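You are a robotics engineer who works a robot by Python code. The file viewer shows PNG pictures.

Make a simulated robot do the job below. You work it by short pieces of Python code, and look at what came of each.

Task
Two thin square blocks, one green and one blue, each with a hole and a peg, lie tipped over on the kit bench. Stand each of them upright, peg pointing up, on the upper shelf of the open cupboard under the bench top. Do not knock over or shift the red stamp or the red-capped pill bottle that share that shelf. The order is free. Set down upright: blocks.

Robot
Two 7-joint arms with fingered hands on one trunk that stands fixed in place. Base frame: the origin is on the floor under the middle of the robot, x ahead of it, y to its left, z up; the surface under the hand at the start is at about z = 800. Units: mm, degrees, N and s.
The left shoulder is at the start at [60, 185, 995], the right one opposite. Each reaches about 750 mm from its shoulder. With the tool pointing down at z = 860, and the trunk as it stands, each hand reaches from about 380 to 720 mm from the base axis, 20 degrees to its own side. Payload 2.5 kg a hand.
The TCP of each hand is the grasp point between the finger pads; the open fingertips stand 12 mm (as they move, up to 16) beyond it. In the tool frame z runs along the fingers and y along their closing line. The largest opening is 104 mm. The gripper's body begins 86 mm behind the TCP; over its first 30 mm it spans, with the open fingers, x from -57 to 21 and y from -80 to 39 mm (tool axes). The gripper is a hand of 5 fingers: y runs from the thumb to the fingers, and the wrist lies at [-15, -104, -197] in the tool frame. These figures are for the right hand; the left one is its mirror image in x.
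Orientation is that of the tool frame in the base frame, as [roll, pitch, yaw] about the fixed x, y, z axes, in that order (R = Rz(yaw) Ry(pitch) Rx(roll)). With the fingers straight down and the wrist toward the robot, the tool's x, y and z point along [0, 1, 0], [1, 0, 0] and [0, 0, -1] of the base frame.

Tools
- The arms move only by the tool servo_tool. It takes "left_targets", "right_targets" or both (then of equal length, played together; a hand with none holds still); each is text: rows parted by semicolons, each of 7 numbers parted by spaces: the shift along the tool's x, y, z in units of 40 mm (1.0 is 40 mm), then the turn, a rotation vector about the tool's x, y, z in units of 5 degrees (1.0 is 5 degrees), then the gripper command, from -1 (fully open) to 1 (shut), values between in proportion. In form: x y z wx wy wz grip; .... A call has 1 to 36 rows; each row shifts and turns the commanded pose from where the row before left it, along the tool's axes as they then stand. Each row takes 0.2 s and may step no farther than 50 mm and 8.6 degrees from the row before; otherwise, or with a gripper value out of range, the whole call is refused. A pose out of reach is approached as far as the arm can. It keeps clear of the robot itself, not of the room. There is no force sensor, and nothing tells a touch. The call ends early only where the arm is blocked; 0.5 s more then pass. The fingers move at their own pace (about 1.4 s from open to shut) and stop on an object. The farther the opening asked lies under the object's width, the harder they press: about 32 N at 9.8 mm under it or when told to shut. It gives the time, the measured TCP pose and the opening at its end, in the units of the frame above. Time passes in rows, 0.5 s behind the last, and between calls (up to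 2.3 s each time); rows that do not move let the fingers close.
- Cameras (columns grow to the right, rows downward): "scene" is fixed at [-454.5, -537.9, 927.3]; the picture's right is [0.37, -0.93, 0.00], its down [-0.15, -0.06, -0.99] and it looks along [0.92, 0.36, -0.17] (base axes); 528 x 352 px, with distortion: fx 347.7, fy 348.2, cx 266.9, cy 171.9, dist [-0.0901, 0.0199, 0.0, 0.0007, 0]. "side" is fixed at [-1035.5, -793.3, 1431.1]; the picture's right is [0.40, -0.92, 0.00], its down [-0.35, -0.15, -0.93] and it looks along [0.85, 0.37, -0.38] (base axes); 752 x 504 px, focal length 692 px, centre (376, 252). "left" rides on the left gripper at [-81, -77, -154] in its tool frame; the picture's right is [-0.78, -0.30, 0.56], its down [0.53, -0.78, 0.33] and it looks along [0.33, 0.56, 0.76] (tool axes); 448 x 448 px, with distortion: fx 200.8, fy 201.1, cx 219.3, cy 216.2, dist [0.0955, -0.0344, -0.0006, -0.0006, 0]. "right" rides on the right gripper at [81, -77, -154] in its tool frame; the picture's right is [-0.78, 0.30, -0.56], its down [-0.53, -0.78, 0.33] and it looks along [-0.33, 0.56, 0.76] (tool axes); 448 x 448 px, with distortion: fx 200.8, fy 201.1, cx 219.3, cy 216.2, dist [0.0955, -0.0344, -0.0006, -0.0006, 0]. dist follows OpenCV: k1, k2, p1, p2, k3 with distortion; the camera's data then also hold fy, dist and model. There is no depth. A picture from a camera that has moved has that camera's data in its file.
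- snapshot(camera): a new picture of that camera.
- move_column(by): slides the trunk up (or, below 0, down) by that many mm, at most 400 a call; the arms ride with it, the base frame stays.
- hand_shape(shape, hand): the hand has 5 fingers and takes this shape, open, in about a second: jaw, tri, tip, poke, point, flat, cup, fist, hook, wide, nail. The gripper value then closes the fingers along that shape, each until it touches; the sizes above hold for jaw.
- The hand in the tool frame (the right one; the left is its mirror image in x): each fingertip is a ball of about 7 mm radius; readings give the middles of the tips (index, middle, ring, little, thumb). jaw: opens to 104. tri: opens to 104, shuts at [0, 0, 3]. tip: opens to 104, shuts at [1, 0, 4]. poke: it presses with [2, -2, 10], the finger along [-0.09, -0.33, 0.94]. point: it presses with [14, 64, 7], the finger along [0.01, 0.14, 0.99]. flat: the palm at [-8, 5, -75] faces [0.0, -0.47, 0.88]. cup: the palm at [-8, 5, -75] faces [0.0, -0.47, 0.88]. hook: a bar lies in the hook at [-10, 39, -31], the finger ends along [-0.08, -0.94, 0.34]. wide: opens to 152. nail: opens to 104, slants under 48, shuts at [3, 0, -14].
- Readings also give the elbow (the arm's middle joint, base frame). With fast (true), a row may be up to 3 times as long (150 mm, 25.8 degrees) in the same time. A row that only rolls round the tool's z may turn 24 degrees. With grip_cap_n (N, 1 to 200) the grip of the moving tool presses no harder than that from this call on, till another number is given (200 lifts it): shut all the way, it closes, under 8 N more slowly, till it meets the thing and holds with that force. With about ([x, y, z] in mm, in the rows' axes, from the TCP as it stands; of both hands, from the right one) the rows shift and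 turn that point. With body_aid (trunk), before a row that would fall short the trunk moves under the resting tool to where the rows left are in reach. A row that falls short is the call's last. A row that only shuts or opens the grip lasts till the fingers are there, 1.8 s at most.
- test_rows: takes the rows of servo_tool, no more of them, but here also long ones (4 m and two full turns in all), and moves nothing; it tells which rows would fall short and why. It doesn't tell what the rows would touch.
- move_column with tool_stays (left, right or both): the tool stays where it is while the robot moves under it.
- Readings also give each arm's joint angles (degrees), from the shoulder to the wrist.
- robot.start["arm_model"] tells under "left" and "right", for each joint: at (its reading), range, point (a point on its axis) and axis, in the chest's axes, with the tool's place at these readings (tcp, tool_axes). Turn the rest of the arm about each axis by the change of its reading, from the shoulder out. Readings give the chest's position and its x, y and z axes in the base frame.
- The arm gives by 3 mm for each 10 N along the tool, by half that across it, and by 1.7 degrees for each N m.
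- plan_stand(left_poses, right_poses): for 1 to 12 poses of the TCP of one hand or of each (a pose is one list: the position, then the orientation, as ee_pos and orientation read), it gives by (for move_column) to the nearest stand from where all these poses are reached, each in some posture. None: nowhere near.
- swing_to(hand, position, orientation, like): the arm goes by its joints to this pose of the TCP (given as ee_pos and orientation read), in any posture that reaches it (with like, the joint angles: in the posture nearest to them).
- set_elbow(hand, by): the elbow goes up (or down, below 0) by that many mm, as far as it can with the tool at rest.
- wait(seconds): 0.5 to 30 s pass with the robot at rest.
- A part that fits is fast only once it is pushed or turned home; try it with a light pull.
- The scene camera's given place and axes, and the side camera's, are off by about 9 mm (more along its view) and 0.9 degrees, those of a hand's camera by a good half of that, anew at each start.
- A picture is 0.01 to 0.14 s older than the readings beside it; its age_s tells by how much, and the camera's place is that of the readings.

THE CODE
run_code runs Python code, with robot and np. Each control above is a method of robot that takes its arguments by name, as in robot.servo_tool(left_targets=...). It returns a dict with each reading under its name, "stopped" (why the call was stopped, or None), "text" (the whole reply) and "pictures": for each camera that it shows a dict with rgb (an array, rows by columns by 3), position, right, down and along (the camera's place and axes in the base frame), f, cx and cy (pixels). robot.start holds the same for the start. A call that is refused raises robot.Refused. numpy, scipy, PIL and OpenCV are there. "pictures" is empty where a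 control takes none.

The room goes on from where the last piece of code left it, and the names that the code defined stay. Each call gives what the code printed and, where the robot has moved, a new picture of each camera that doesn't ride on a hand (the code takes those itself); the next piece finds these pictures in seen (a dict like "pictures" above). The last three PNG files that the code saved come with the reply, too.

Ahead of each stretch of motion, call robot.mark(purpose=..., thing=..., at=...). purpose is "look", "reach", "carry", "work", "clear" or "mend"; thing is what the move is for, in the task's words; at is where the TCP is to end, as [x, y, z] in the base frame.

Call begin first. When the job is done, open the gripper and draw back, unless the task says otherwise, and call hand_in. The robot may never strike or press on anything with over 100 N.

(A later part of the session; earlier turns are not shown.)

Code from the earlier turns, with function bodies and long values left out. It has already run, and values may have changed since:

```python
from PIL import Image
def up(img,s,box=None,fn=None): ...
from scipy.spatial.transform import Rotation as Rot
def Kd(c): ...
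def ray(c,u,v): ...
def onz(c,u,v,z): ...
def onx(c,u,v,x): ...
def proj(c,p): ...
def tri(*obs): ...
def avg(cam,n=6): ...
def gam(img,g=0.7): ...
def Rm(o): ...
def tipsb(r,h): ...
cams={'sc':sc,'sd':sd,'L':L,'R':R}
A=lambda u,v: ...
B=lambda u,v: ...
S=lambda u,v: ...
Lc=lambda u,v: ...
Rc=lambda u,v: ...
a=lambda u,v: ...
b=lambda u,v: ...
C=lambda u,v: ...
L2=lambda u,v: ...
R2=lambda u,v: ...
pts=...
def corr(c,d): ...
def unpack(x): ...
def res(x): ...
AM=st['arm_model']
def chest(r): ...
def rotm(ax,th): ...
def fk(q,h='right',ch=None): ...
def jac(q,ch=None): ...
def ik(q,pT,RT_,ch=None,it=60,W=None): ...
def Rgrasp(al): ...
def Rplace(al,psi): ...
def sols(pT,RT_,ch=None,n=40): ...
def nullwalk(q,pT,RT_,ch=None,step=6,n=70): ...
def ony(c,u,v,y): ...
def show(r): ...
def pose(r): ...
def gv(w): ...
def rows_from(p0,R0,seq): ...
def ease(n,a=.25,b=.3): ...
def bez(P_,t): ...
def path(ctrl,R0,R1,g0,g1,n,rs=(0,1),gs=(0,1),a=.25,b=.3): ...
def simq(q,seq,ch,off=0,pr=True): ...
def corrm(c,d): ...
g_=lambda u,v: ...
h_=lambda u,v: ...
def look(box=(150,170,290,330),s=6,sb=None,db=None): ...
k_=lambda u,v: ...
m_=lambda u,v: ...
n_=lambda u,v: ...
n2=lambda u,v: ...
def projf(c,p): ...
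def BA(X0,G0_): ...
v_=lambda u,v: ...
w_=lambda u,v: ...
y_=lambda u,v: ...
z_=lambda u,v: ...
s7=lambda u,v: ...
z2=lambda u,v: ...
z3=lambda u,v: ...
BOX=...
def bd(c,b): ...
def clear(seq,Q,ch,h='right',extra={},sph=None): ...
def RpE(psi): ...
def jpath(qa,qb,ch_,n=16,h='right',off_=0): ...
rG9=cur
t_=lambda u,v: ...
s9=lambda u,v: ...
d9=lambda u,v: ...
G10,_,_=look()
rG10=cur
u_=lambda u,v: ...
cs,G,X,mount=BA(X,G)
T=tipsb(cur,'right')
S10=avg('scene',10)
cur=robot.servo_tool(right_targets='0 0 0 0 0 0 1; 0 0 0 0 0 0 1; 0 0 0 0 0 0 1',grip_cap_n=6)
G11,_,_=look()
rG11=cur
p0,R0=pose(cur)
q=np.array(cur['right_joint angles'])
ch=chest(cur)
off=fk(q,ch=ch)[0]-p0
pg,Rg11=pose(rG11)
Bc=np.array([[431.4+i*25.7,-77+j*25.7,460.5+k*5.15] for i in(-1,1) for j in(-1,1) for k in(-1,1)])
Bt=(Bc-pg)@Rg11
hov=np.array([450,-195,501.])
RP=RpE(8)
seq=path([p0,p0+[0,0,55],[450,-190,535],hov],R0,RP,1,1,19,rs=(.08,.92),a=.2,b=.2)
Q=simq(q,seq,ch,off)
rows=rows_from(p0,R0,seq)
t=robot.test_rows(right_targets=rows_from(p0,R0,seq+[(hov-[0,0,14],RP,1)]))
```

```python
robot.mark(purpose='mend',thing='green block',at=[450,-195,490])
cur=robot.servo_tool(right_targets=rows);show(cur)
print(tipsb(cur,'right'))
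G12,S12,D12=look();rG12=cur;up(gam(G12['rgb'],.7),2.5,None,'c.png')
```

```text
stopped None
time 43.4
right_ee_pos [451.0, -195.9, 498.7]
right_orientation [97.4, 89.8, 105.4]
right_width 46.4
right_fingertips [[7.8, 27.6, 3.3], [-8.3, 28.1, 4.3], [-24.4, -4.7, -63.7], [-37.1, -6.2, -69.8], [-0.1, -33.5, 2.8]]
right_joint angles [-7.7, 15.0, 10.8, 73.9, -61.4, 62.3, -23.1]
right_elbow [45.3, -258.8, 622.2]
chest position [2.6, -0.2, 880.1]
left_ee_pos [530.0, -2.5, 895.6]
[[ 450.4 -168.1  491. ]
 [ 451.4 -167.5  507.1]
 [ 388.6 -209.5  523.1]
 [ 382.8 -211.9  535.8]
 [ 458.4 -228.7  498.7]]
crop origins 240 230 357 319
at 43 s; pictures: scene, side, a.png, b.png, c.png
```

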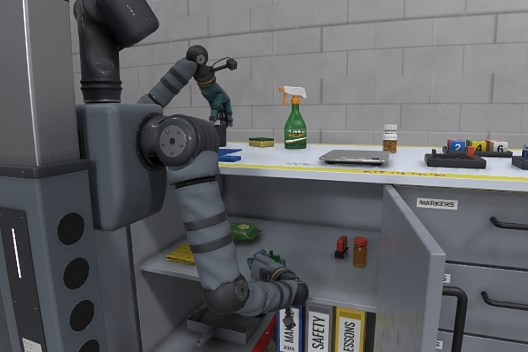

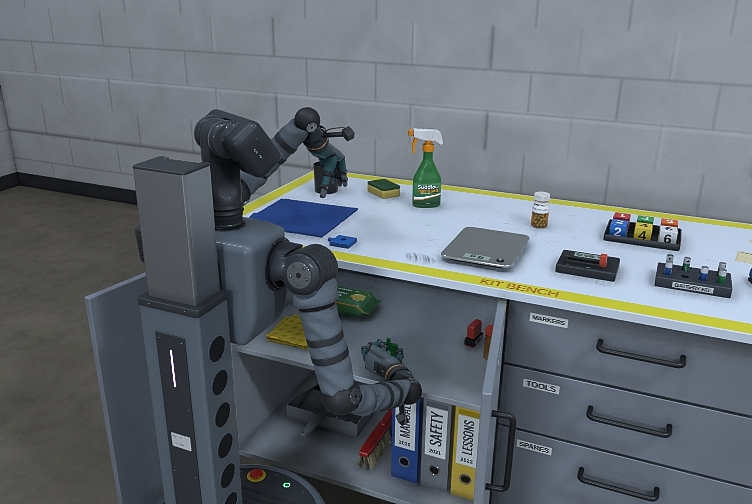

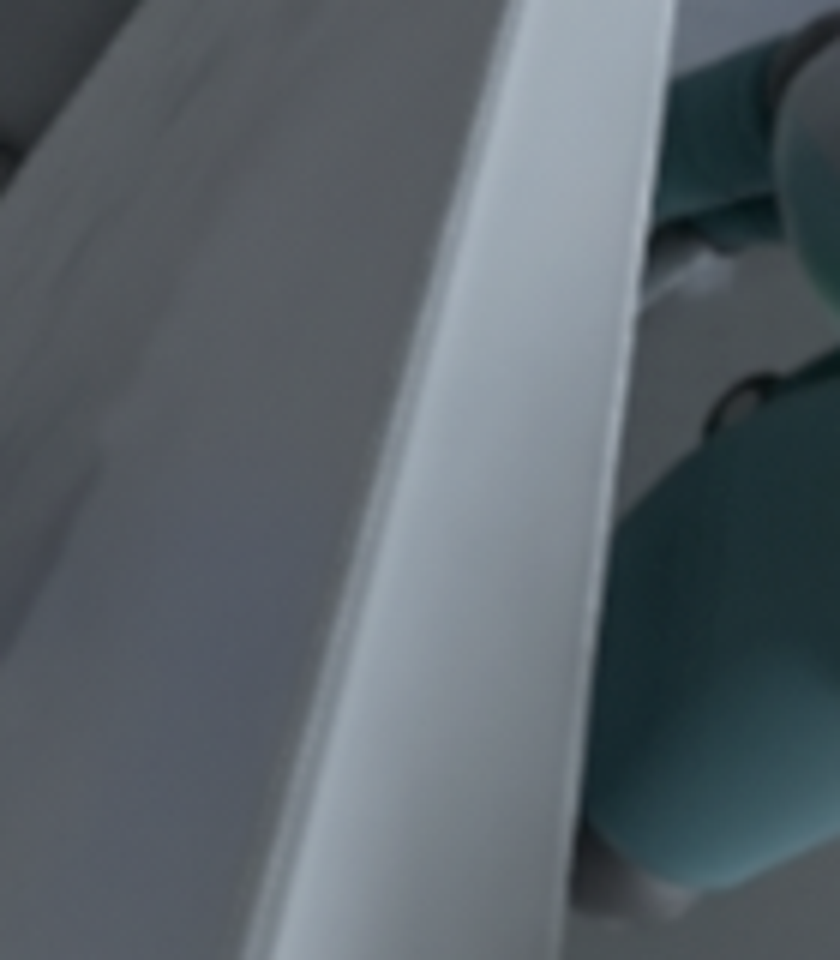

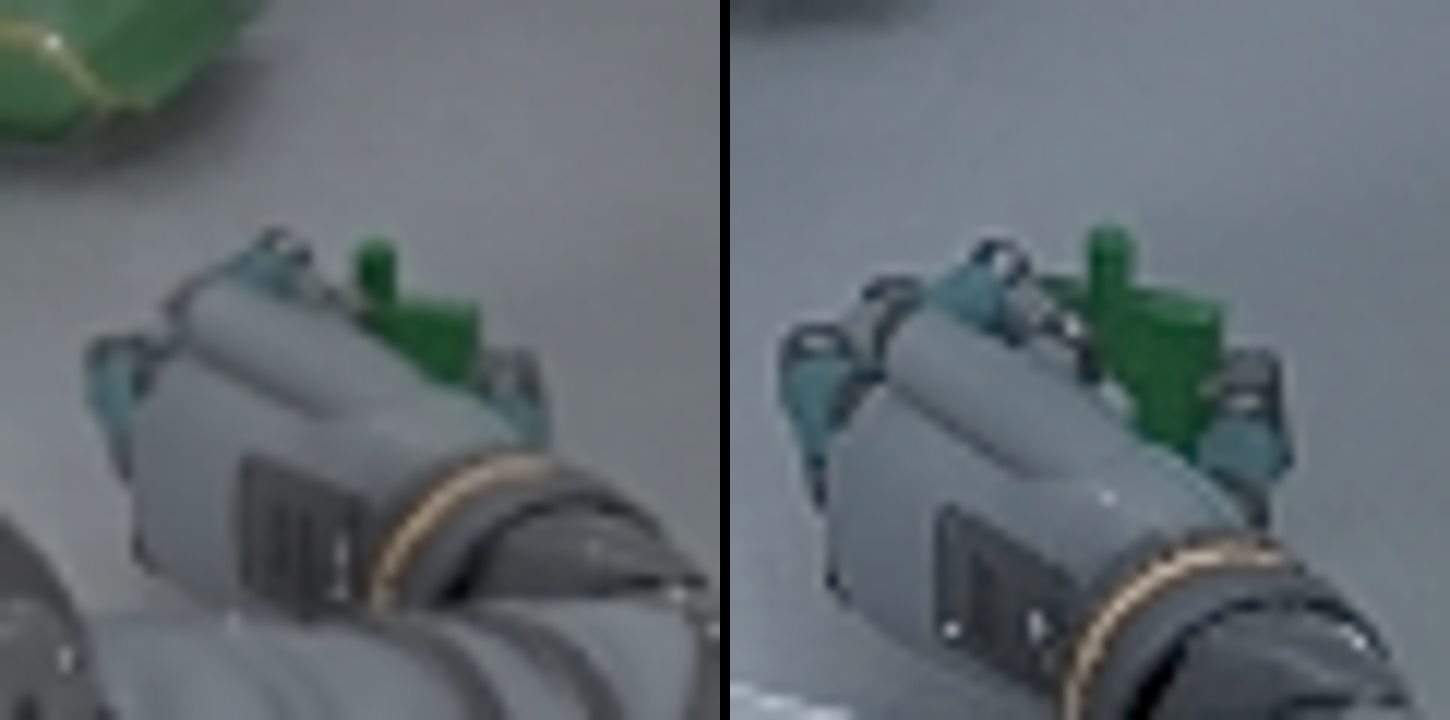

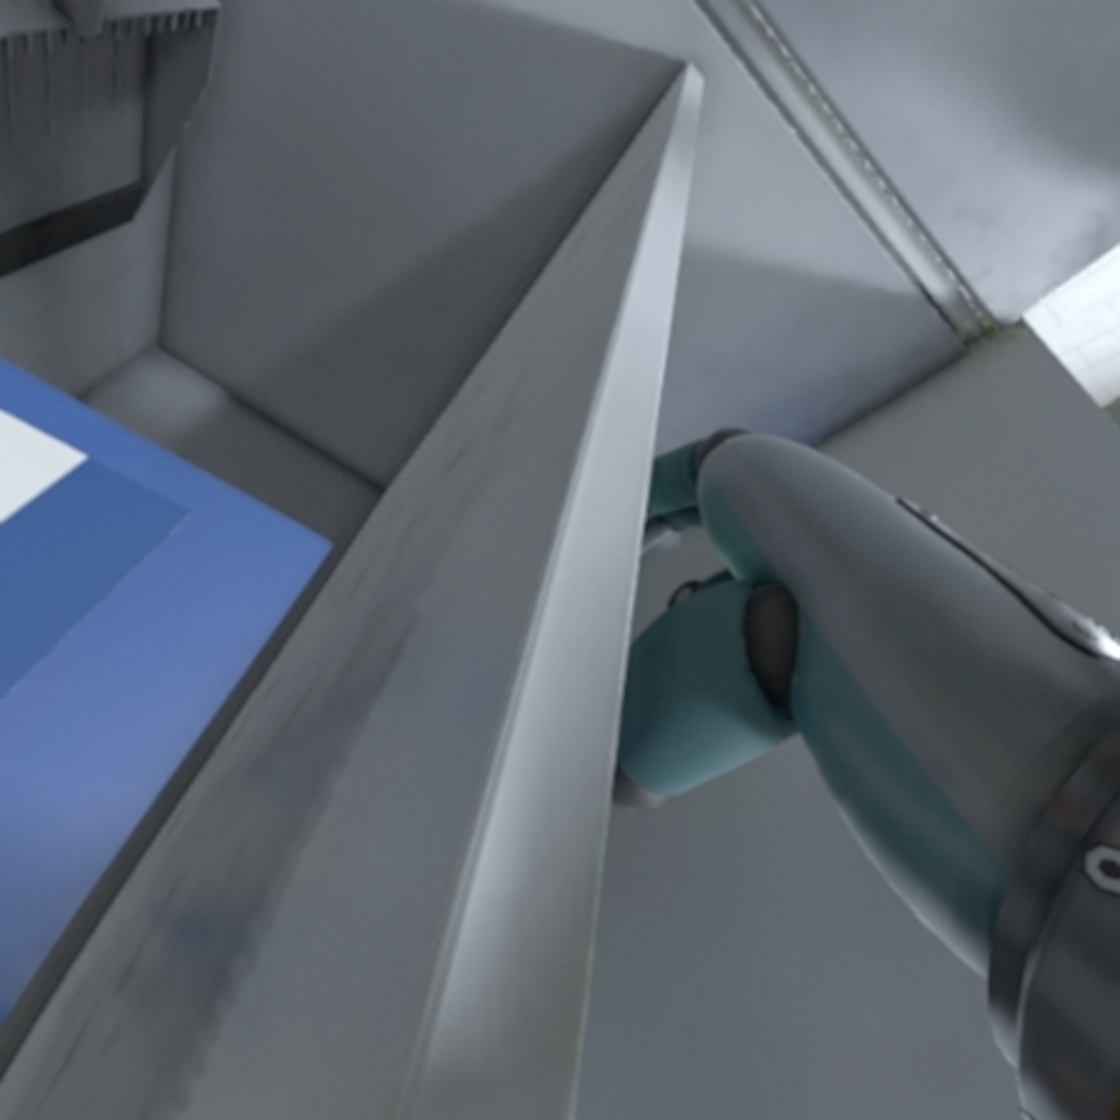

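```python
from PIL import ImageDraw
def blockpts(c,ex_,ey_,ez_,s=25.7,t=5.15,pl=18):
    # ex_: peg direction, ey_: width direction, ez_: face normal
    C_=np.array([c+i*s*ex_+j*s*ey_+k*t*ez_ for i in(-1,1) for j in(-1,1) for k in(-1,1)]+[c+s*ex_,c+(s+pl)*ex_]);return C_
ED=[(0,1),(2,3),(4,5),(6,7),(0,2),(1,3),(4,6),(5,7),(0,4),(1,5),(2,6),(3,7),(8,9)]
def overlay(img,cam,C_,ctr,half=18,s=20,g=.6):
    u,v=proj(cam,ctr)[0].round().astype(int);im=up(gam(img,g),s,(u-half,v-half,u+half,v+half));d=ImageDraw.Draw(im)
    uv=(proj(cam,C_)-[u-half,v-half])*s
    for i,j in ED:d.line([*uv[i],*uv[j]],fill=(255,60,60),width=1)
    return im
def side2(a_,b_,fn):
    W=Image.new('RGB',(a_.width+b_.width+10,max(a_.height,b_.height)));W.paste(a_,(0,0));W.paste(b_,(a_.width+10,0));W.save(fn)
E3=np.eye(3)
Bt=(blockpts(np.array([431.4,-76.4,460.5]),*E3)-pg)@Rg11
p0,R0=pose(cur);Bw=p0+Bt@R0.T;print(Bw)
S12=avg('scene',8);D12=avg('side',5)
side2(overlay(S12['rgb'],cs['sc'],Bw,p0),overlay(D12['rgb'],cs['sd'],Bw,p0),'a.png')
overlay(G11['rgb'],corrm(G11,mount),pg+Bt@Rg11.T,pg,60,7).save('b.png')
```

```text
[[ 467.9 -222.4  463.8]
 [ 457.7 -223.8  463.9]
 [ 460.7 -171.5  464. ]
 [ 450.5 -172.9  464.1]
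 [ 468.1 -222.5  515.2]
 [ 457.9 -224.   515.3]
 [ 460.9 -171.6  515.4]
 [ 450.7 -173.1  515.5]
 [ 459.4 -197.8  515.4]
 [ 459.5 -197.8  533.4]]
at 43 s; pictures: a.png, b.png
```

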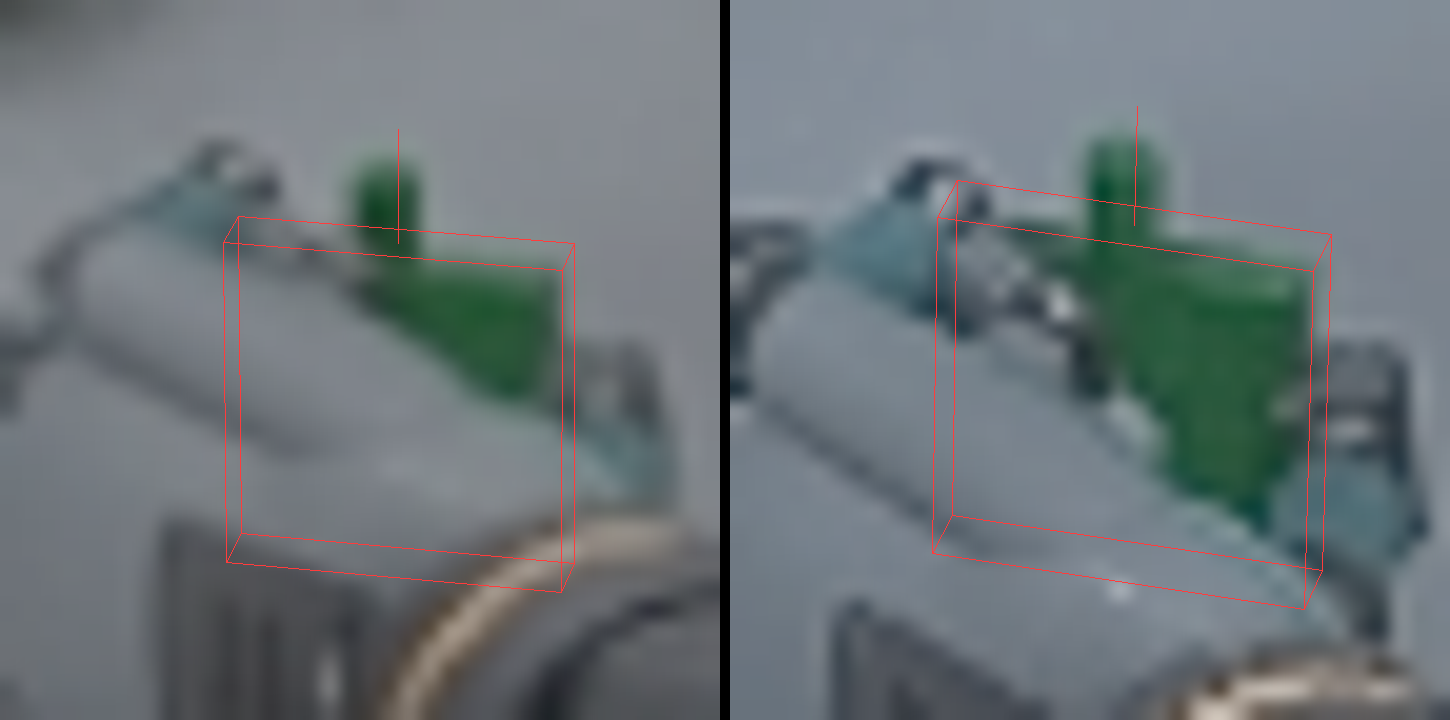

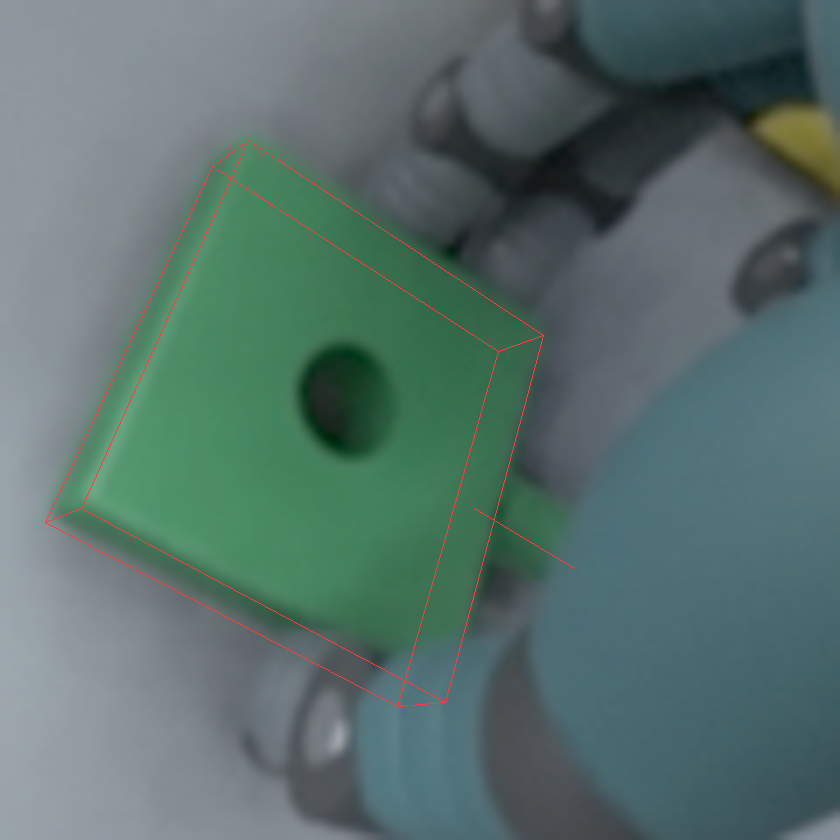

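```python
T=tipsb(cur,'right')
def circ(img,cam,Ps,ctr,rad=7.3,half=18,s=20,g=.6):
    u,v=proj(cam,ctr)[0].round().astype(int);im=up(gam(img,g),s,(u-half,v-half,u+half,v+half));d=ImageDraw.Draw(im)
    for p in Ps:
        x,y=(proj(cam,p)[0]-[u-half,v-half])*s;r_=rad*cam['f']/((p-cam['position'])@cam['along'])*s
        d.ellipse([x-r_,y-r_,x+r_,y+r_],outline=(255,60,60))
    return im
side2(circ(S12['rgb'],cs['sc'],T,p0),circ(D12['rgb'],cs['sd'],T,p0),'a.png')
c12=corrm(G12,mount)
print(c12['position'])
for uv in[(150+676/6,170+0),(150+613/6,170+520/6),(150+562/6,170+940/6),(705/2.5,80/2.5)]: print(onx(c12,*uv,362),onz(c12,*uv,455.4))
print(fk(cur['right_joint angles'],ch=chest(cur))[0],p0)
```

```text
[ 316.7 -290.3  417. ]
[ 362.  -201.6  455.5] [ 361.9 -201.9  455.4]
[ 362.  -252.8  455.3] [ 362.1 -252.7  455.4]
[ 362.  -274.2  455. ] [ 362.5 -274.   455.4]
[362.  264.2 460.1] [357.1 204.2 455.4]
[ 447.6 -192.5  499.9] [ 451.  -195.9  498.7]
at 43 s; pictures: a.png
```

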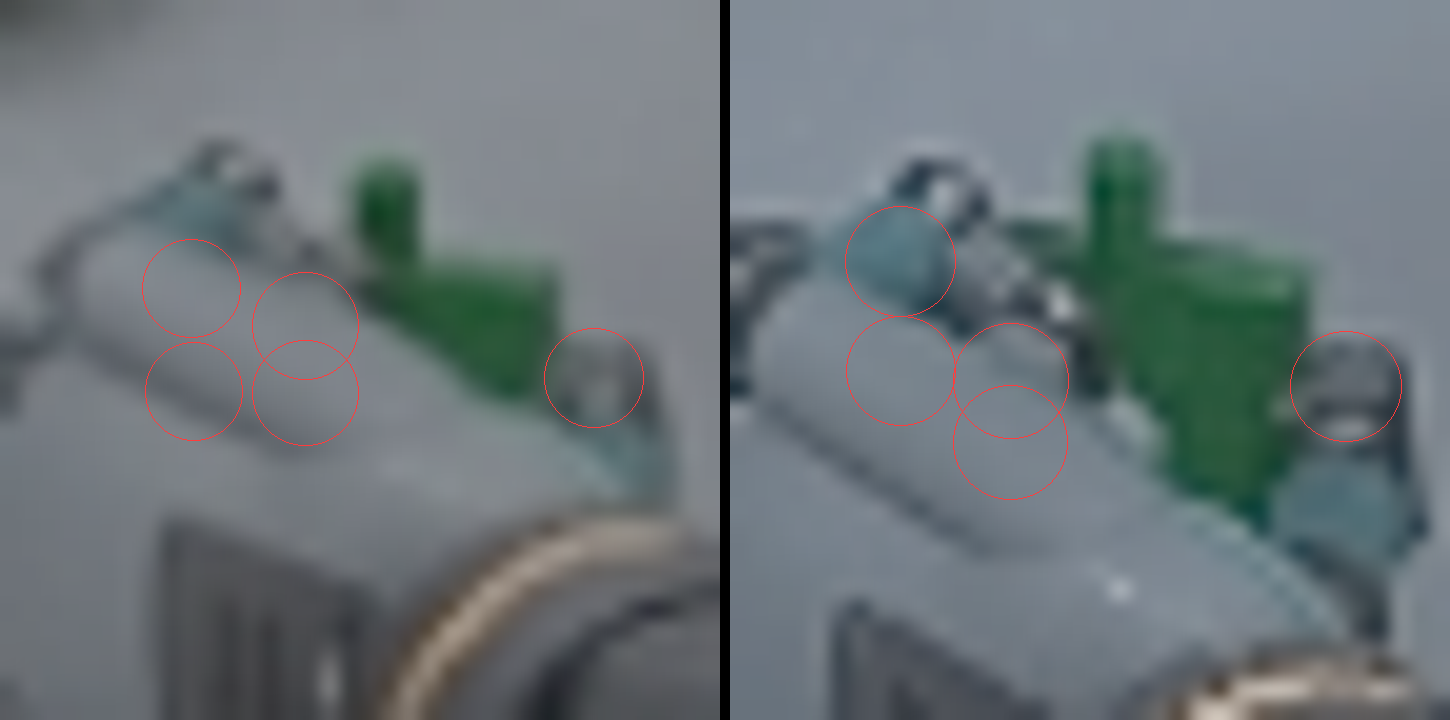

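```python
p0,R0=pose(cur);tgt=p0-[0,0,8.5]
seq=[(p0+(tgt-p0)*u,R0,1) for u in(.35,.65,.87,1)]
cur=robot.servo_tool(right_targets=rows_from(p0,R0,seq));show(cur)
p1,R1=pose(cur);Bw=p1+Bt@R1.T
S13=avg('scene',8);D13=avg('side',5);G13=avg('right',2);rG13=cur
side2(overlay(S13['rgb'],cs['sc'],Bw,p1),overlay(D13['rgb'],cs['sd'],Bw,p1),'a.png')
print(fk(cur['right_joint angles'],ch=chest(cur))[0],G13['position']-G12['position'])
```

```text
stopped None
time 44.4
right_ee_pos [451.1, -194.0, 492.0]
right_orientation [74.4, 89.7, 82.5]
right_width 46.4
right_fingertips [[7.8, 27.6, 3.3], [-8.3, 28.1, 4.3], [-24.4, -4.7, -63.7], [-37.1, -6.2, -69.8], [-0.1, -33.5, 2.8]]
right_joint angles [-6.9, 14.7, 10.8, 71.4, -61.0, 63.3, -24.8]
right_elbow [46.8, -256.4, 620.8]
chest position [2.3, -0.1, 880.2]
left_ee_pos [529.9, -2.4, 895.7]
[ 447.1 -192.4  493. ] [ 0.1 -0.3 -6.3]
at 44 s; pictures: scene, side, a.png
```

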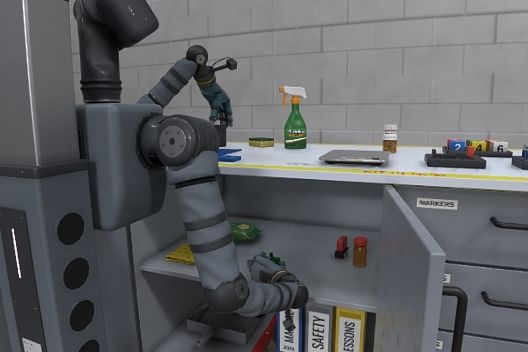

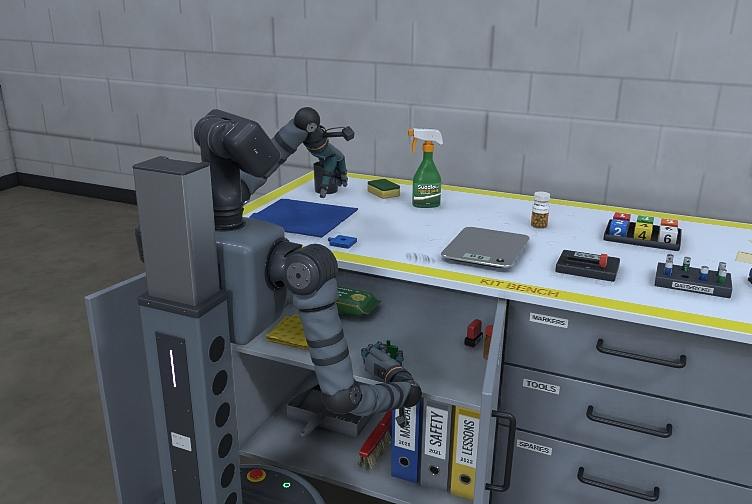

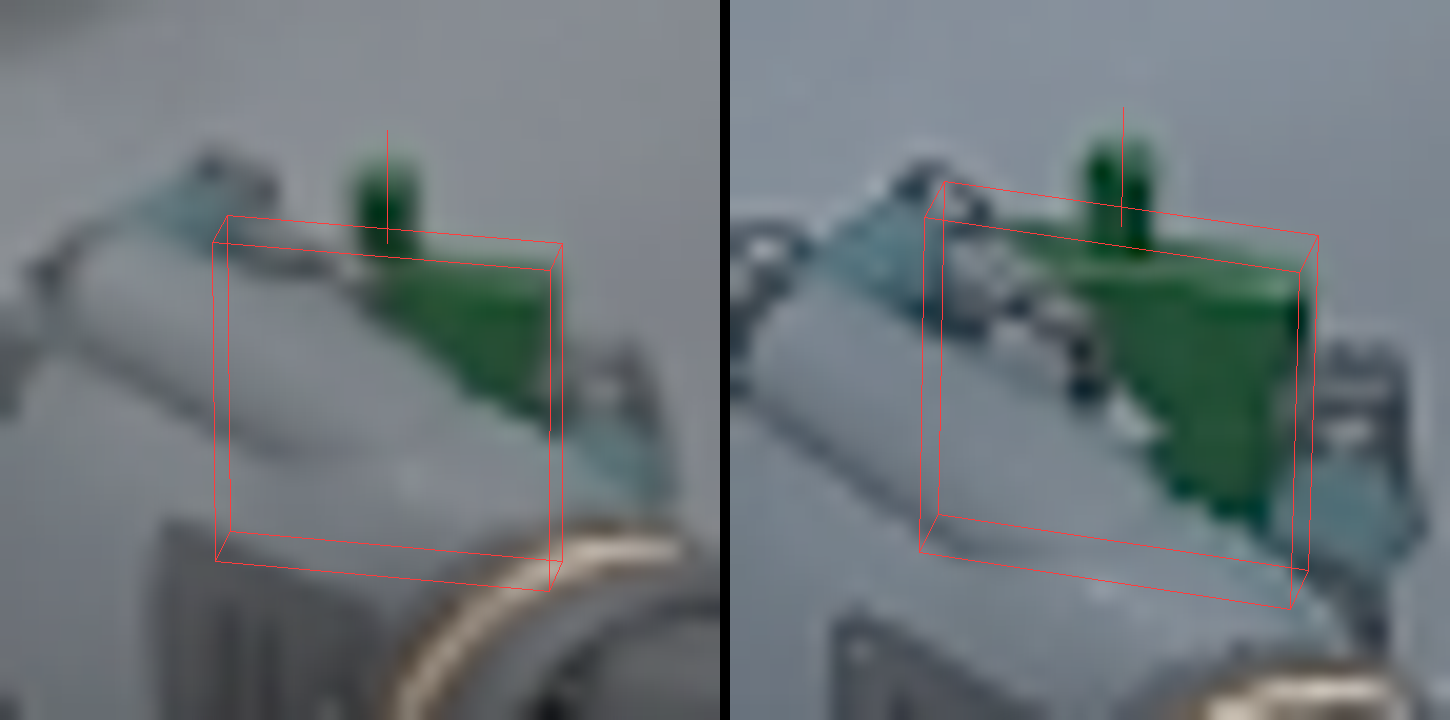

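```python
p0,R0=pose(cur);q=np.array(cur['right_joint angles']);ch=chest(cur);off=fk(q,ch=ch)[0]-p0
back=np.array([262,-270,530.])
seq=[(p0,R0,gv(58)),(p0,R0,gv(72)),(p0,R0,gv(84))]+path([p0,p0-R0[:,2]*110+[0,0,4],back],R0,RpE(20),gv(84),-1,11,rs=(.3,1),gs=(0,.4),a=.35,b=.25)
Q=simq(q,seq,ch,off);print(clear(seq,Q,ch))
rows=rows_from(p0,R0,seq);t=robot.test_rows(right_targets=rows);print(t['text'])
```

```text
[ 451. -194.  492.] [ -7.  15.  11.  71. -61.  63. -25.] elb [  47. -256.  620.] wr [ 266. -324.  507.] 0.0
[ 451. -194.  492.] [ -7.  15.  11.  71. -61.  63. -25.] elb [  47. -256.  620.] wr [ 266. -324.  507.] 0.0
[ 451. -194.  492.] [ -7.  15.  11.  71. -61.  63. -25.] elb [  47. -256.  620.] wr [ 266. -324.  507.] 0.0
[ 446. -195.  492.] [ -8.  15.  11.  72. -61.  63. -25.] elb [  42. -256.  620.] wr [ 261. -324.  507.] 0.0
[ 434. -197.  493.] [-10.  15.  12.  75. -60.  64. -25.] elb [  31. -256.  621.] wr [ 249. -326.  508.] 0.0
[ 416. -200.  494.] [-14.  15.  13.  77. -60.  64. -25.] elb [  15. -257.  624.] wr [ 231. -330.  509.] 0.0
[ 392. -206.  497.] [-19.  15.  15.  81. -58.  66. -25.] elb [  -7. -258.  629.] wr [ 207. -336.  512.] 0.0
[ 368. -214.  500.] [-23.  16.  17.  82. -57.  69. -26.] elb [ -22. -265.  635.] wr [ 188. -349.  515.] 0.0
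[ 345. -222.  504.] [-26.  18.  18.  83. -55.  72. -26.] elb [ -35. -273.  643.] wr [ 170. -364.  520.] 0.0
[ 323. -233.  510.] [-29.  20.  20.  84. -53.  76. -27.] elb [ -47. -282.  651.] wr [ 153. -380.  525.] 0.0
[ 301. -244.  516.] [-32.  22.  22.  84. -51.  80. -27.] elb [ -57. -291.  661.] wr [ 137. -397.  531.] 0.0
[ 281. -257.  523.] [-35.  24.  25.  84. -50.  84. -28.] elb [ -65. -300.  670.] wr [ 122. -415.  538.] 0.0
[ 268. -266.  528.] [-36.  25.  26.  83. -48.  87. -28.] elb [ -69. -307.  676.] wr [ 112. -428.  544.] 0.0
[ 262. -270.  530.] [-37.  26.  27.  83. -48.  89. -28.] elb [ -71. -309.  679.] wr [ 108. -434.  546.] 0.0
{'shelf': (12, 'row0', 'part2'), 'binders': (26, 'row3', 'part2'), 'door': (42, 'row13', 'part13')}
every row is in reach
right fingertips at the last pose, as now bent (base frame): [[255.0, -243.0, 520.0], [255.0, -242.0, 537.0], [202.0, -298.0, 553.0], [197.0, -300.0, 565.0], [276.0, -302.0, 528.0]]
at 44 s; pictures: scene, side
```

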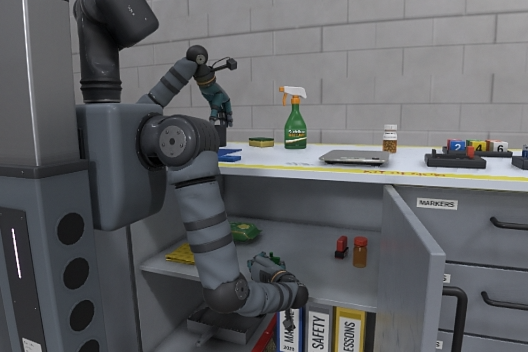

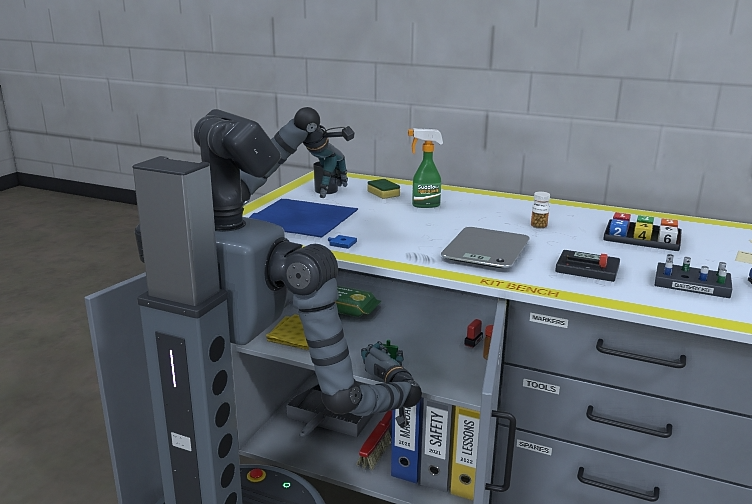

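```python
back=np.array([262,-270,520.])
seq=[(p0,R0,gv(58)),(p0,R0,gv(72)),(p0,R0,gv(84))]+path([p0,p0-R0[:,2]*120+[0,0,4],back],R0,RpE(4),gv(84),gv(84),11,rs=(.3,1),a=.35,b=.25)
Q=simq(q,seq,ch,off,False);print(clear(seq,Q,ch),Q[-1].round(0))
rows=rows_from(p0,R0,seq);t=robot.test_rows(right_targets=rows);print(t['text'])
if t['text'].startswith('every row'):
    robot.mark(purpose='clear',thing='green block',at=[262,-270,520])
    cur=robot.servo_tool(right_targets=rows);show(cur)
    S14=avg('scene',5);D14=avg('side',3);G14=avg('right',2)
    ctr=np.array([459,-197,481.]);Bw=blockpts(ctr,E3[2],Rm([0,0,8])@E3[1],Rm([0,0,8])@E3[0],pl=16)
    side2(overlay(S14['rgb'],cs['sc'],Bw,ctr,24,15),overlay(D14['rgb'],cs['sd'],Bw,ctr,24,15),'a.png')
    up(gam(G14['rgb'],.7),2.5,None,'b.png')
```

```text
{'shelf': (12, 'row0', 'part2'), 'binders': (26, 'row3', 'part2'), 'door': (90, 'row13', 'part13')} [-42.  14.  30.  90. -48.  77. -31.]
every row is in reach
right fingertips at the last pose, as now bent (base frame): [[263.0, -243.0, 510.0], [263.0, -242.0, 527.0], [197.0, -281.0, 543.0], [192.0, -282.0, 555.0], [267.0, -305.0, 518.0]]
stopped None
time 49.2
right_ee_pos [261.9, -271.3, 518.8]
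right_orientation [166.8, 89.8, 170.7]
right_width 84.2
right_fingertips [[8.1, 48.6, 4.1], [-8.8, 48.5, 4.7], [-24.9, -6.9, -55.9], [-36.4, -8.4, -61.6], [-0.1, -50.6, 2.8]]
right_joint angles [-42.1, 14.1, 29.7, 89.8, -48.0, 76.6, -30.6]
right_elbow [-101.2, -259.6, 677.7]
chest position [1.7, -0.3, 880.0]
left_ee_pos [530.0, -2.4, 895.5]
at 49 s; pictures: scene, side, a.png, b.png
```

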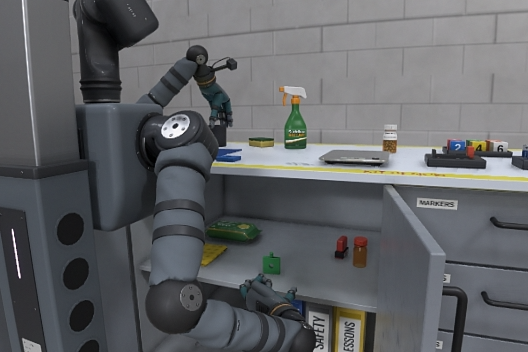

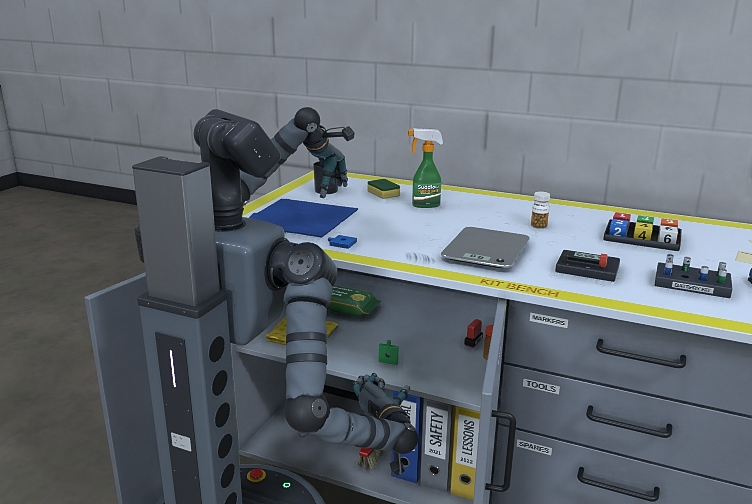

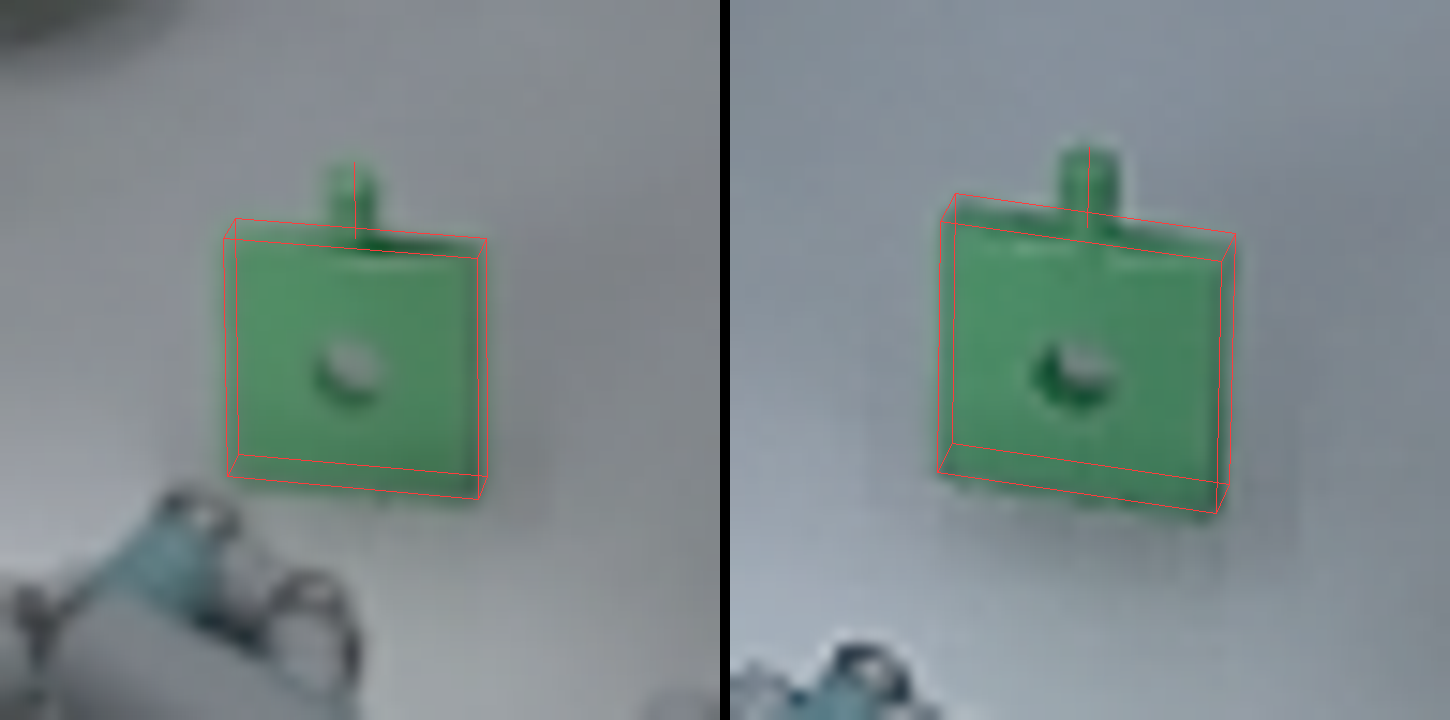

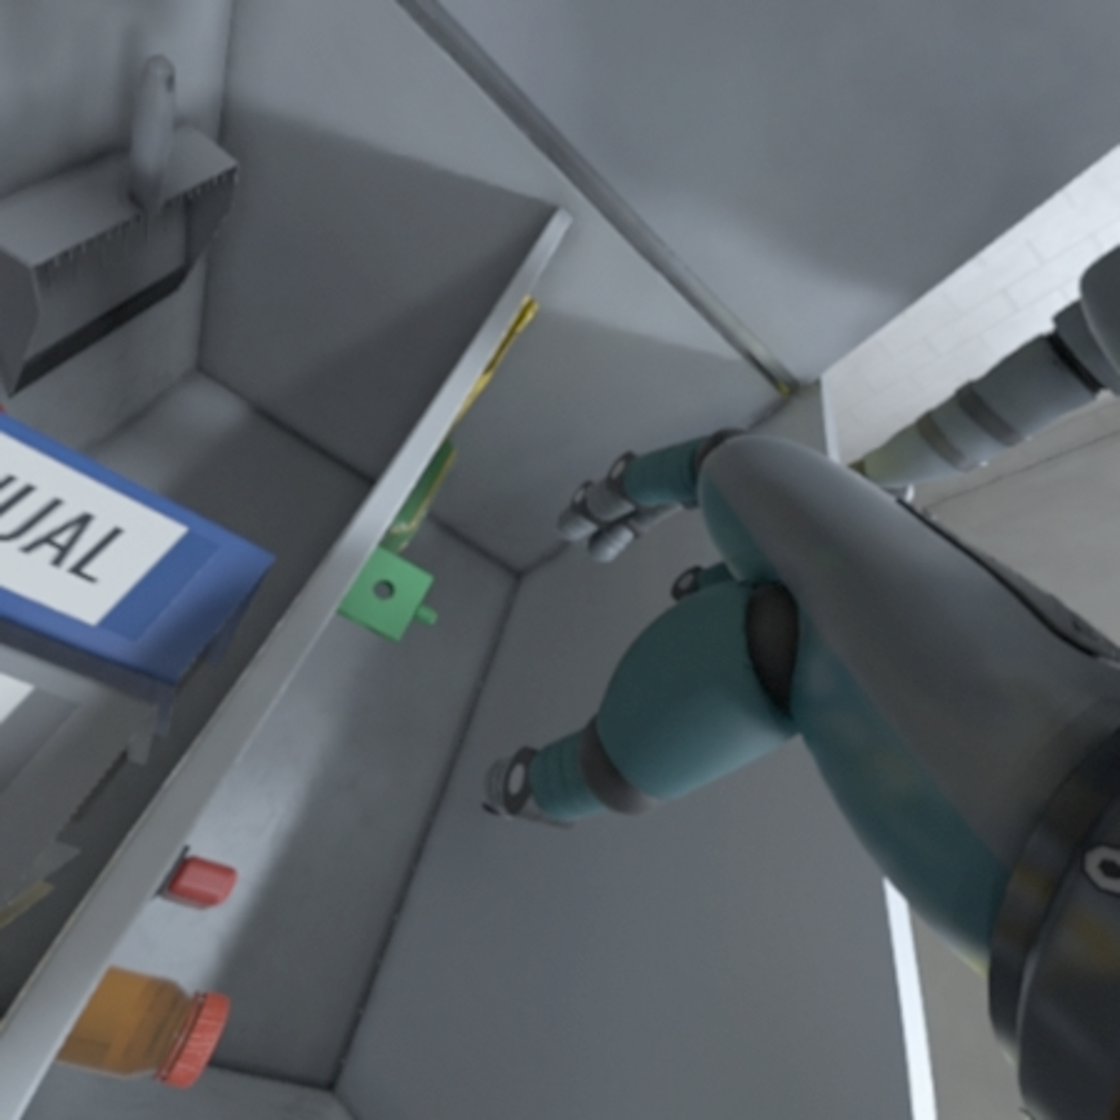

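```python
limL=np.array(AM['left']['range'])
def jacL(q,ch):
    p,Rr,pt,ax=fk(q,'left',ch);return p,Rr,np.vstack([np.cross(ax,p-pt).T/300,ax.T]),pt
def ikL(q,pT,RT_,ch,it=60):
    q=np.array(q,float)
    for k in range(it):
        p,Rr,J,pt=jacL(q,ch)
        e=np.r_[(pT-p)/300,Rot.from_matrix(RT_@Rr.T).as_rotvec()]
        if np.linalg.norm(e)<1e-4:break
        dq=J.T@np.linalg.solve(J@J.T+1e-4*np.eye(6),e);dq*=min(1,.3/np.abs(dq).max())
        q=np.clip(q+np.degrees(dq),limL[:,0],limL[:,1])
    return q,np.linalg.norm(e)
def simL(q,seq,ch,off=0,pr=True):
    Q=[]
    for p,Rr,g in seq:
        q,e=ikL(q,p+off,Rr,ch);Q.append(q)
        if pr:pt=fk(q,'left',ch)[2];print(p.round(0),q.round(0),'elb',pt[3].round(0),'wr',pt[5].round(0),round(e,3))
    return Q
def poseL(r): return np.array(r['left_ee_pos'],float),Rm(r['left_orientation'])
def showL(r):
    for k in ['stopped','time','left_ee_pos','left_orientation','left_width','left_fingertips','left_joint angles','left_elbow','chest position','right_ee_pos']:print(k,r.get(k))
RgL=Rgrasp(0)
def RpL(psi): return Rplace(0,psi)
p0,R0=poseL(cur);q=np.array(cur['left_joint angles']);ch=chest(cur);off=fk(q,'left',ch)[0]-p0;print(off,q)
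for UP in(320,370):
    qq=q.copy()
    for d in np.linspace(0,UP,16):
        chU=(ch[0]+[0,0,d],ch[1]);qq,e=ikL(qq,p0+off,R0,chU)
    print('UP',UP,qq.round(0),fk(qq,'left',chU)[2][3],e)
    s1=path([p0,[420,-75,890],[400,-85,880],[400,-85,812]],R0,RgL,0,0,10)+path([[400,-85,812],[326,-85,812]],RgL,RgL,0,0,4)
    Q1=simL(qq,s1,chU,off,False);print(' grasp',Q1[9].round(0),fk(Q1[9],'left',chU)[2][3],' edge',Q1[-1].round(0),fk(Q1[-1],'left',chU)[2][3],clear(s1,Q1,chU,'left'))
    for psi in(-10,-30):
        s2=path([s1[-1][0],[326,-85,875],[262,-70,870],[262,-70,835]],RgL,RpL(psi),1,1,24,rs=(.08,.95),a=.15,b=.15)
        Q2=simL(Q1[-1],s2,chU,off,UP==320 and psi==-30);print('  ret',psi,Q2[-1].round(0),fk(Q2[-1],'left',chU)[2][3],clear(s2,Q2,chU,'left'))
        chD=(chU[0]-[0,0,300],chU[1])
        s3=path([[262,-70,535],[380,-75,530],[445,-80,520],[445,-80,490]],RpL(psi),RpL(-8),1,1,14)
        Q3=simL(Q2[-1],s3,chD,off,False);print('  place',Q3[-1].round(0),fk(Q3[-1],'left',chD)[2][3],clear(s3,Q3,chD,'left',extra={'green':([450,-224,455],[468,-170,523])}))
```

```text
[-4.9  2.8  1.7] [  94.8    0.2  -43.4   69.4   39.2 -112.8   44.1]
UP 320 [ 53.  11. -61.  85.  20. -84.  57.] [ 279.2  222.7 1047.5] 3.7369455669672905e-06
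 grasp [ 39.   3. -77.  92.   2. -90.  77.] [231.6 180.9 991.9]  edge [  32.    4.  -83.  104.   -4. -100.   83.] [205.7 185.5 972.8] {'bench': (0, 'row9', 'part0')}
  ret -10 [  45.    7. -147.  100.  -67.  -92.   31.] [236.7 210.7 997.6] {'bench': (3, 'row0', 'part3'), 'ldoor': (117, 'row23', 'part24')}
  place [  53.    3. -141.   66.  -63.  -71.   61.] [264.2 188.5 724. ] {'bench': (0, 'row9', 'part21'), 'shelf': (10, 'row13', 'part2'), 'binders': (108, 'row13', 'part5'), 'cloth': (26, 'row13', 'part2'), 'lwall': (11, 'row9', 'part21'), 'ldoor': (-44, 'row5', 'part21'), 'green': (41, 'row13', 'part3')}
[326. -85. 814.] [  33.    4.  -83.  105.   -4. -100.   82.] elb [206. 185. 973.] wr [ 217.  -67. 1013.] 0.0
[326. -85. 817.] [  33.    4.  -83.  105.   -4. -101.   82.] elb [207. 185. 974.] wr [ 216.  -67. 1016.] 0.0
[325. -85. 821.] [  33.    4.  -83.  106.   -4. -102.   82.] elb [208. 185. 975.] wr [ 214.  -67. 1020.] 0.0
[325. -85. 827.] [  35.    4.  -88.  107.   -8. -102.   80.] elb [213. 186. 978.] wr [ 199.  -67. 1016.] 0.0
[324. -84. 832.] [  36.    4.  -92.  109.  -11. -102.   78.] elb [218. 187. 981.] wr [ 184.  -65. 1011.] 0.0
[322. -84. 836.] [  38.    5.  -97.  110.  -15. -102.   76.] elb [222. 189. 984.] wr [ 169.  -61. 1005.] 0.0
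[320. -84. 841.] [  39.    5. -102.  111.  -19. -102.   74.] elb [227. 190. 988.] wr [155. -55. 998.] 0.0
[317. -83. 845.] [  41.    5. -106.  112.  -23. -102.   72.] elb [231. 192. 992.] wr [143. -48. 989.] 0.0
[314. -82. 849.] [  42.    5. -111.  113.  -27. -102.   70.] elb [236. 194. 996.] wr [131. -39. 981.] 0.0
[310. -81. 853.] [  44.    6. -116.  114.  -31. -102.   68.] elb [ 240.  195. 1000.] wr [121. -29. 971.] 0.0
[306. -80. 856.] [  46.    6. -121.  114.  -35. -102.   66.] elb [ 245.  197. 1004.] wr [112. -18. 961.] 0.0
[302. -79. 858.] [  47.    6. -126.  114.  -39. -102.   64.] elb [ 249.  198. 1008.] wr [105.  -5. 950.] 0.0
[297. -78. 860.] [  49.    6. -130.  114.  -43. -101.   62.] elb [ 254.  199. 1013.] wr [100.   8. 940.] 0.0
[292. -77. 860.] [  50.    6. -135.  114.  -46. -101.   60.] elb [ 258.  199. 1017.] wr [ 96.  22. 929.] 0.0
[287. -76. 860.] [  52.    5. -140.  113.  -50. -100.   58.] elb [ 262.  199. 1022.] wr [ 95.  36. 918.] 0.0
[282. -75. 860.] [  53.    5. -144.  112.  -54.  -99.   56.] elb [ 266.  199. 1026.] wr [ 95.  50. 907.] 0.0
[278. -74. 858.] [  54.    6. -147.  111.  -59.  -96.   53.] elb [ 267.  204. 1028.] wr [ 98.  64. 897.] 0.0
[273. -73. 856.] [  53.   10. -147.  110.  -65.  -91.   49.] elb [ 262.  222. 1025.] wr [103.  78. 887.] 0.0
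[269. -72. 853.] [  53.   13. -147.  108.  -71.  -85.   47.] elb [ 259.  236. 1025.] wr [109.  91. 878.] 0.0
[266. -71. 849.] [  53.   16. -147.  107.  -77.  -80.   44.] elb [ 257.  249. 1027.] wr [118. 103. 869.] 0.0
[264. -70. 844.] [  53.   18. -147.  105.  -82.  -75.   43.] elb [ 257.  259. 1030.] wr [129. 114. 862.] 0.0
[262. -70. 840.] [  54.   19. -147.  103.  -86.  -71.   42.] elb [ 257.  264. 1033.] wr [139. 122. 857.] 0.0
[262. -70. 837.] [  53.   19. -147.  102.  -86.  -71.   43.] elb [ 256.  264. 1031.] wr [139. 122. 853.] 0.0
[262. -70. 835.] [  53.   19. -147.  102.  -86.  -71.   43.] elb [ 255.  263. 1030.] wr [138. 122. 852.] 0.0
  ret -30 [  53.   19. -147.  102.  -86.  -71.   43.] [ 255.1  263.1 1030.2] {'bench': (3, 'row0', 'part3'), 'ldoor': (89, 'row23', 'part26')}
  place [  49.    7. -132.   66.  -70.  -66.   59.] [253.3 204.8 712.9] {'bench': (7, 'row7', 'part21'), 'shelf': (10, 'row13', 'part2'), 'binders': (108, 'row13', 'part5'), 'cloth': (26, 'row13', 'part2'), 'lwall': (17, 'row8', 'part21'), 'ldoor': (-52, 'row0', 'part20'), 'green': (41, 'row13', 'part3')}
UP 370 [ 49.  11. -63.  79.  16. -76.  59.] [ 267.6  219.3 1081.2] 7.948080398757666e-06
 grasp [ 34.   2. -78.  83.  -2. -81.  78.] [ 214.3  176.3 1028.8]  edge [ 27.   4. -84.  95.  -9. -90.  83.] [ 184.6  186.5 1010.4] {'bench': (0, 'row9', 'part0')}
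  ret -10 [  38.    6. -147.   85.  -70.  -90.   39.] [ 211.6  202.2 1027.2] {'bench': (3, 'row0', 'part3')}
  place [  41.   -3. -143.   42.  -68.  -69.   74.] [223.4 158.7 737.1] {'bench': (11, 'row8', 'part21'), 'shelf': (10, 'row13', 'part2'), 'binders': (108, 'row13', 'part5'), 'cloth': (26, 'row13', 'part2'), 'lwall': (41, 'row7', 'part21'), 'ldoor': (-33, 'row1', 'part21'), 'green': (41, 'row13', 'part3')}
  ret -30 [  46.   15. -147.   86.  -89.  -73.   51.] [ 235.3  245.5 1053.6] {'bench': (3, 'row0', 'part3'), 'ldoor': (90, 'row23', 'part27')}
  place [  39.   -1. -134.   42.  -76.  -65.   72.] [217.1 168.4 731.4] {'bench': (13, 'row6', 'part21'), 'shelf': (10, 'row13', 'part2'), 'binders': (108, 'row13', 'part5'), 'cloth': (26, 'row13', 'part2'), 'lwall': (39, 'row6', 'part21'), 'ldoor': (-52, 'row0', 'part21'), 'green': (41, 'row13', 'part3')}
at 49 s; pictures: none, as the robot has not moved
```

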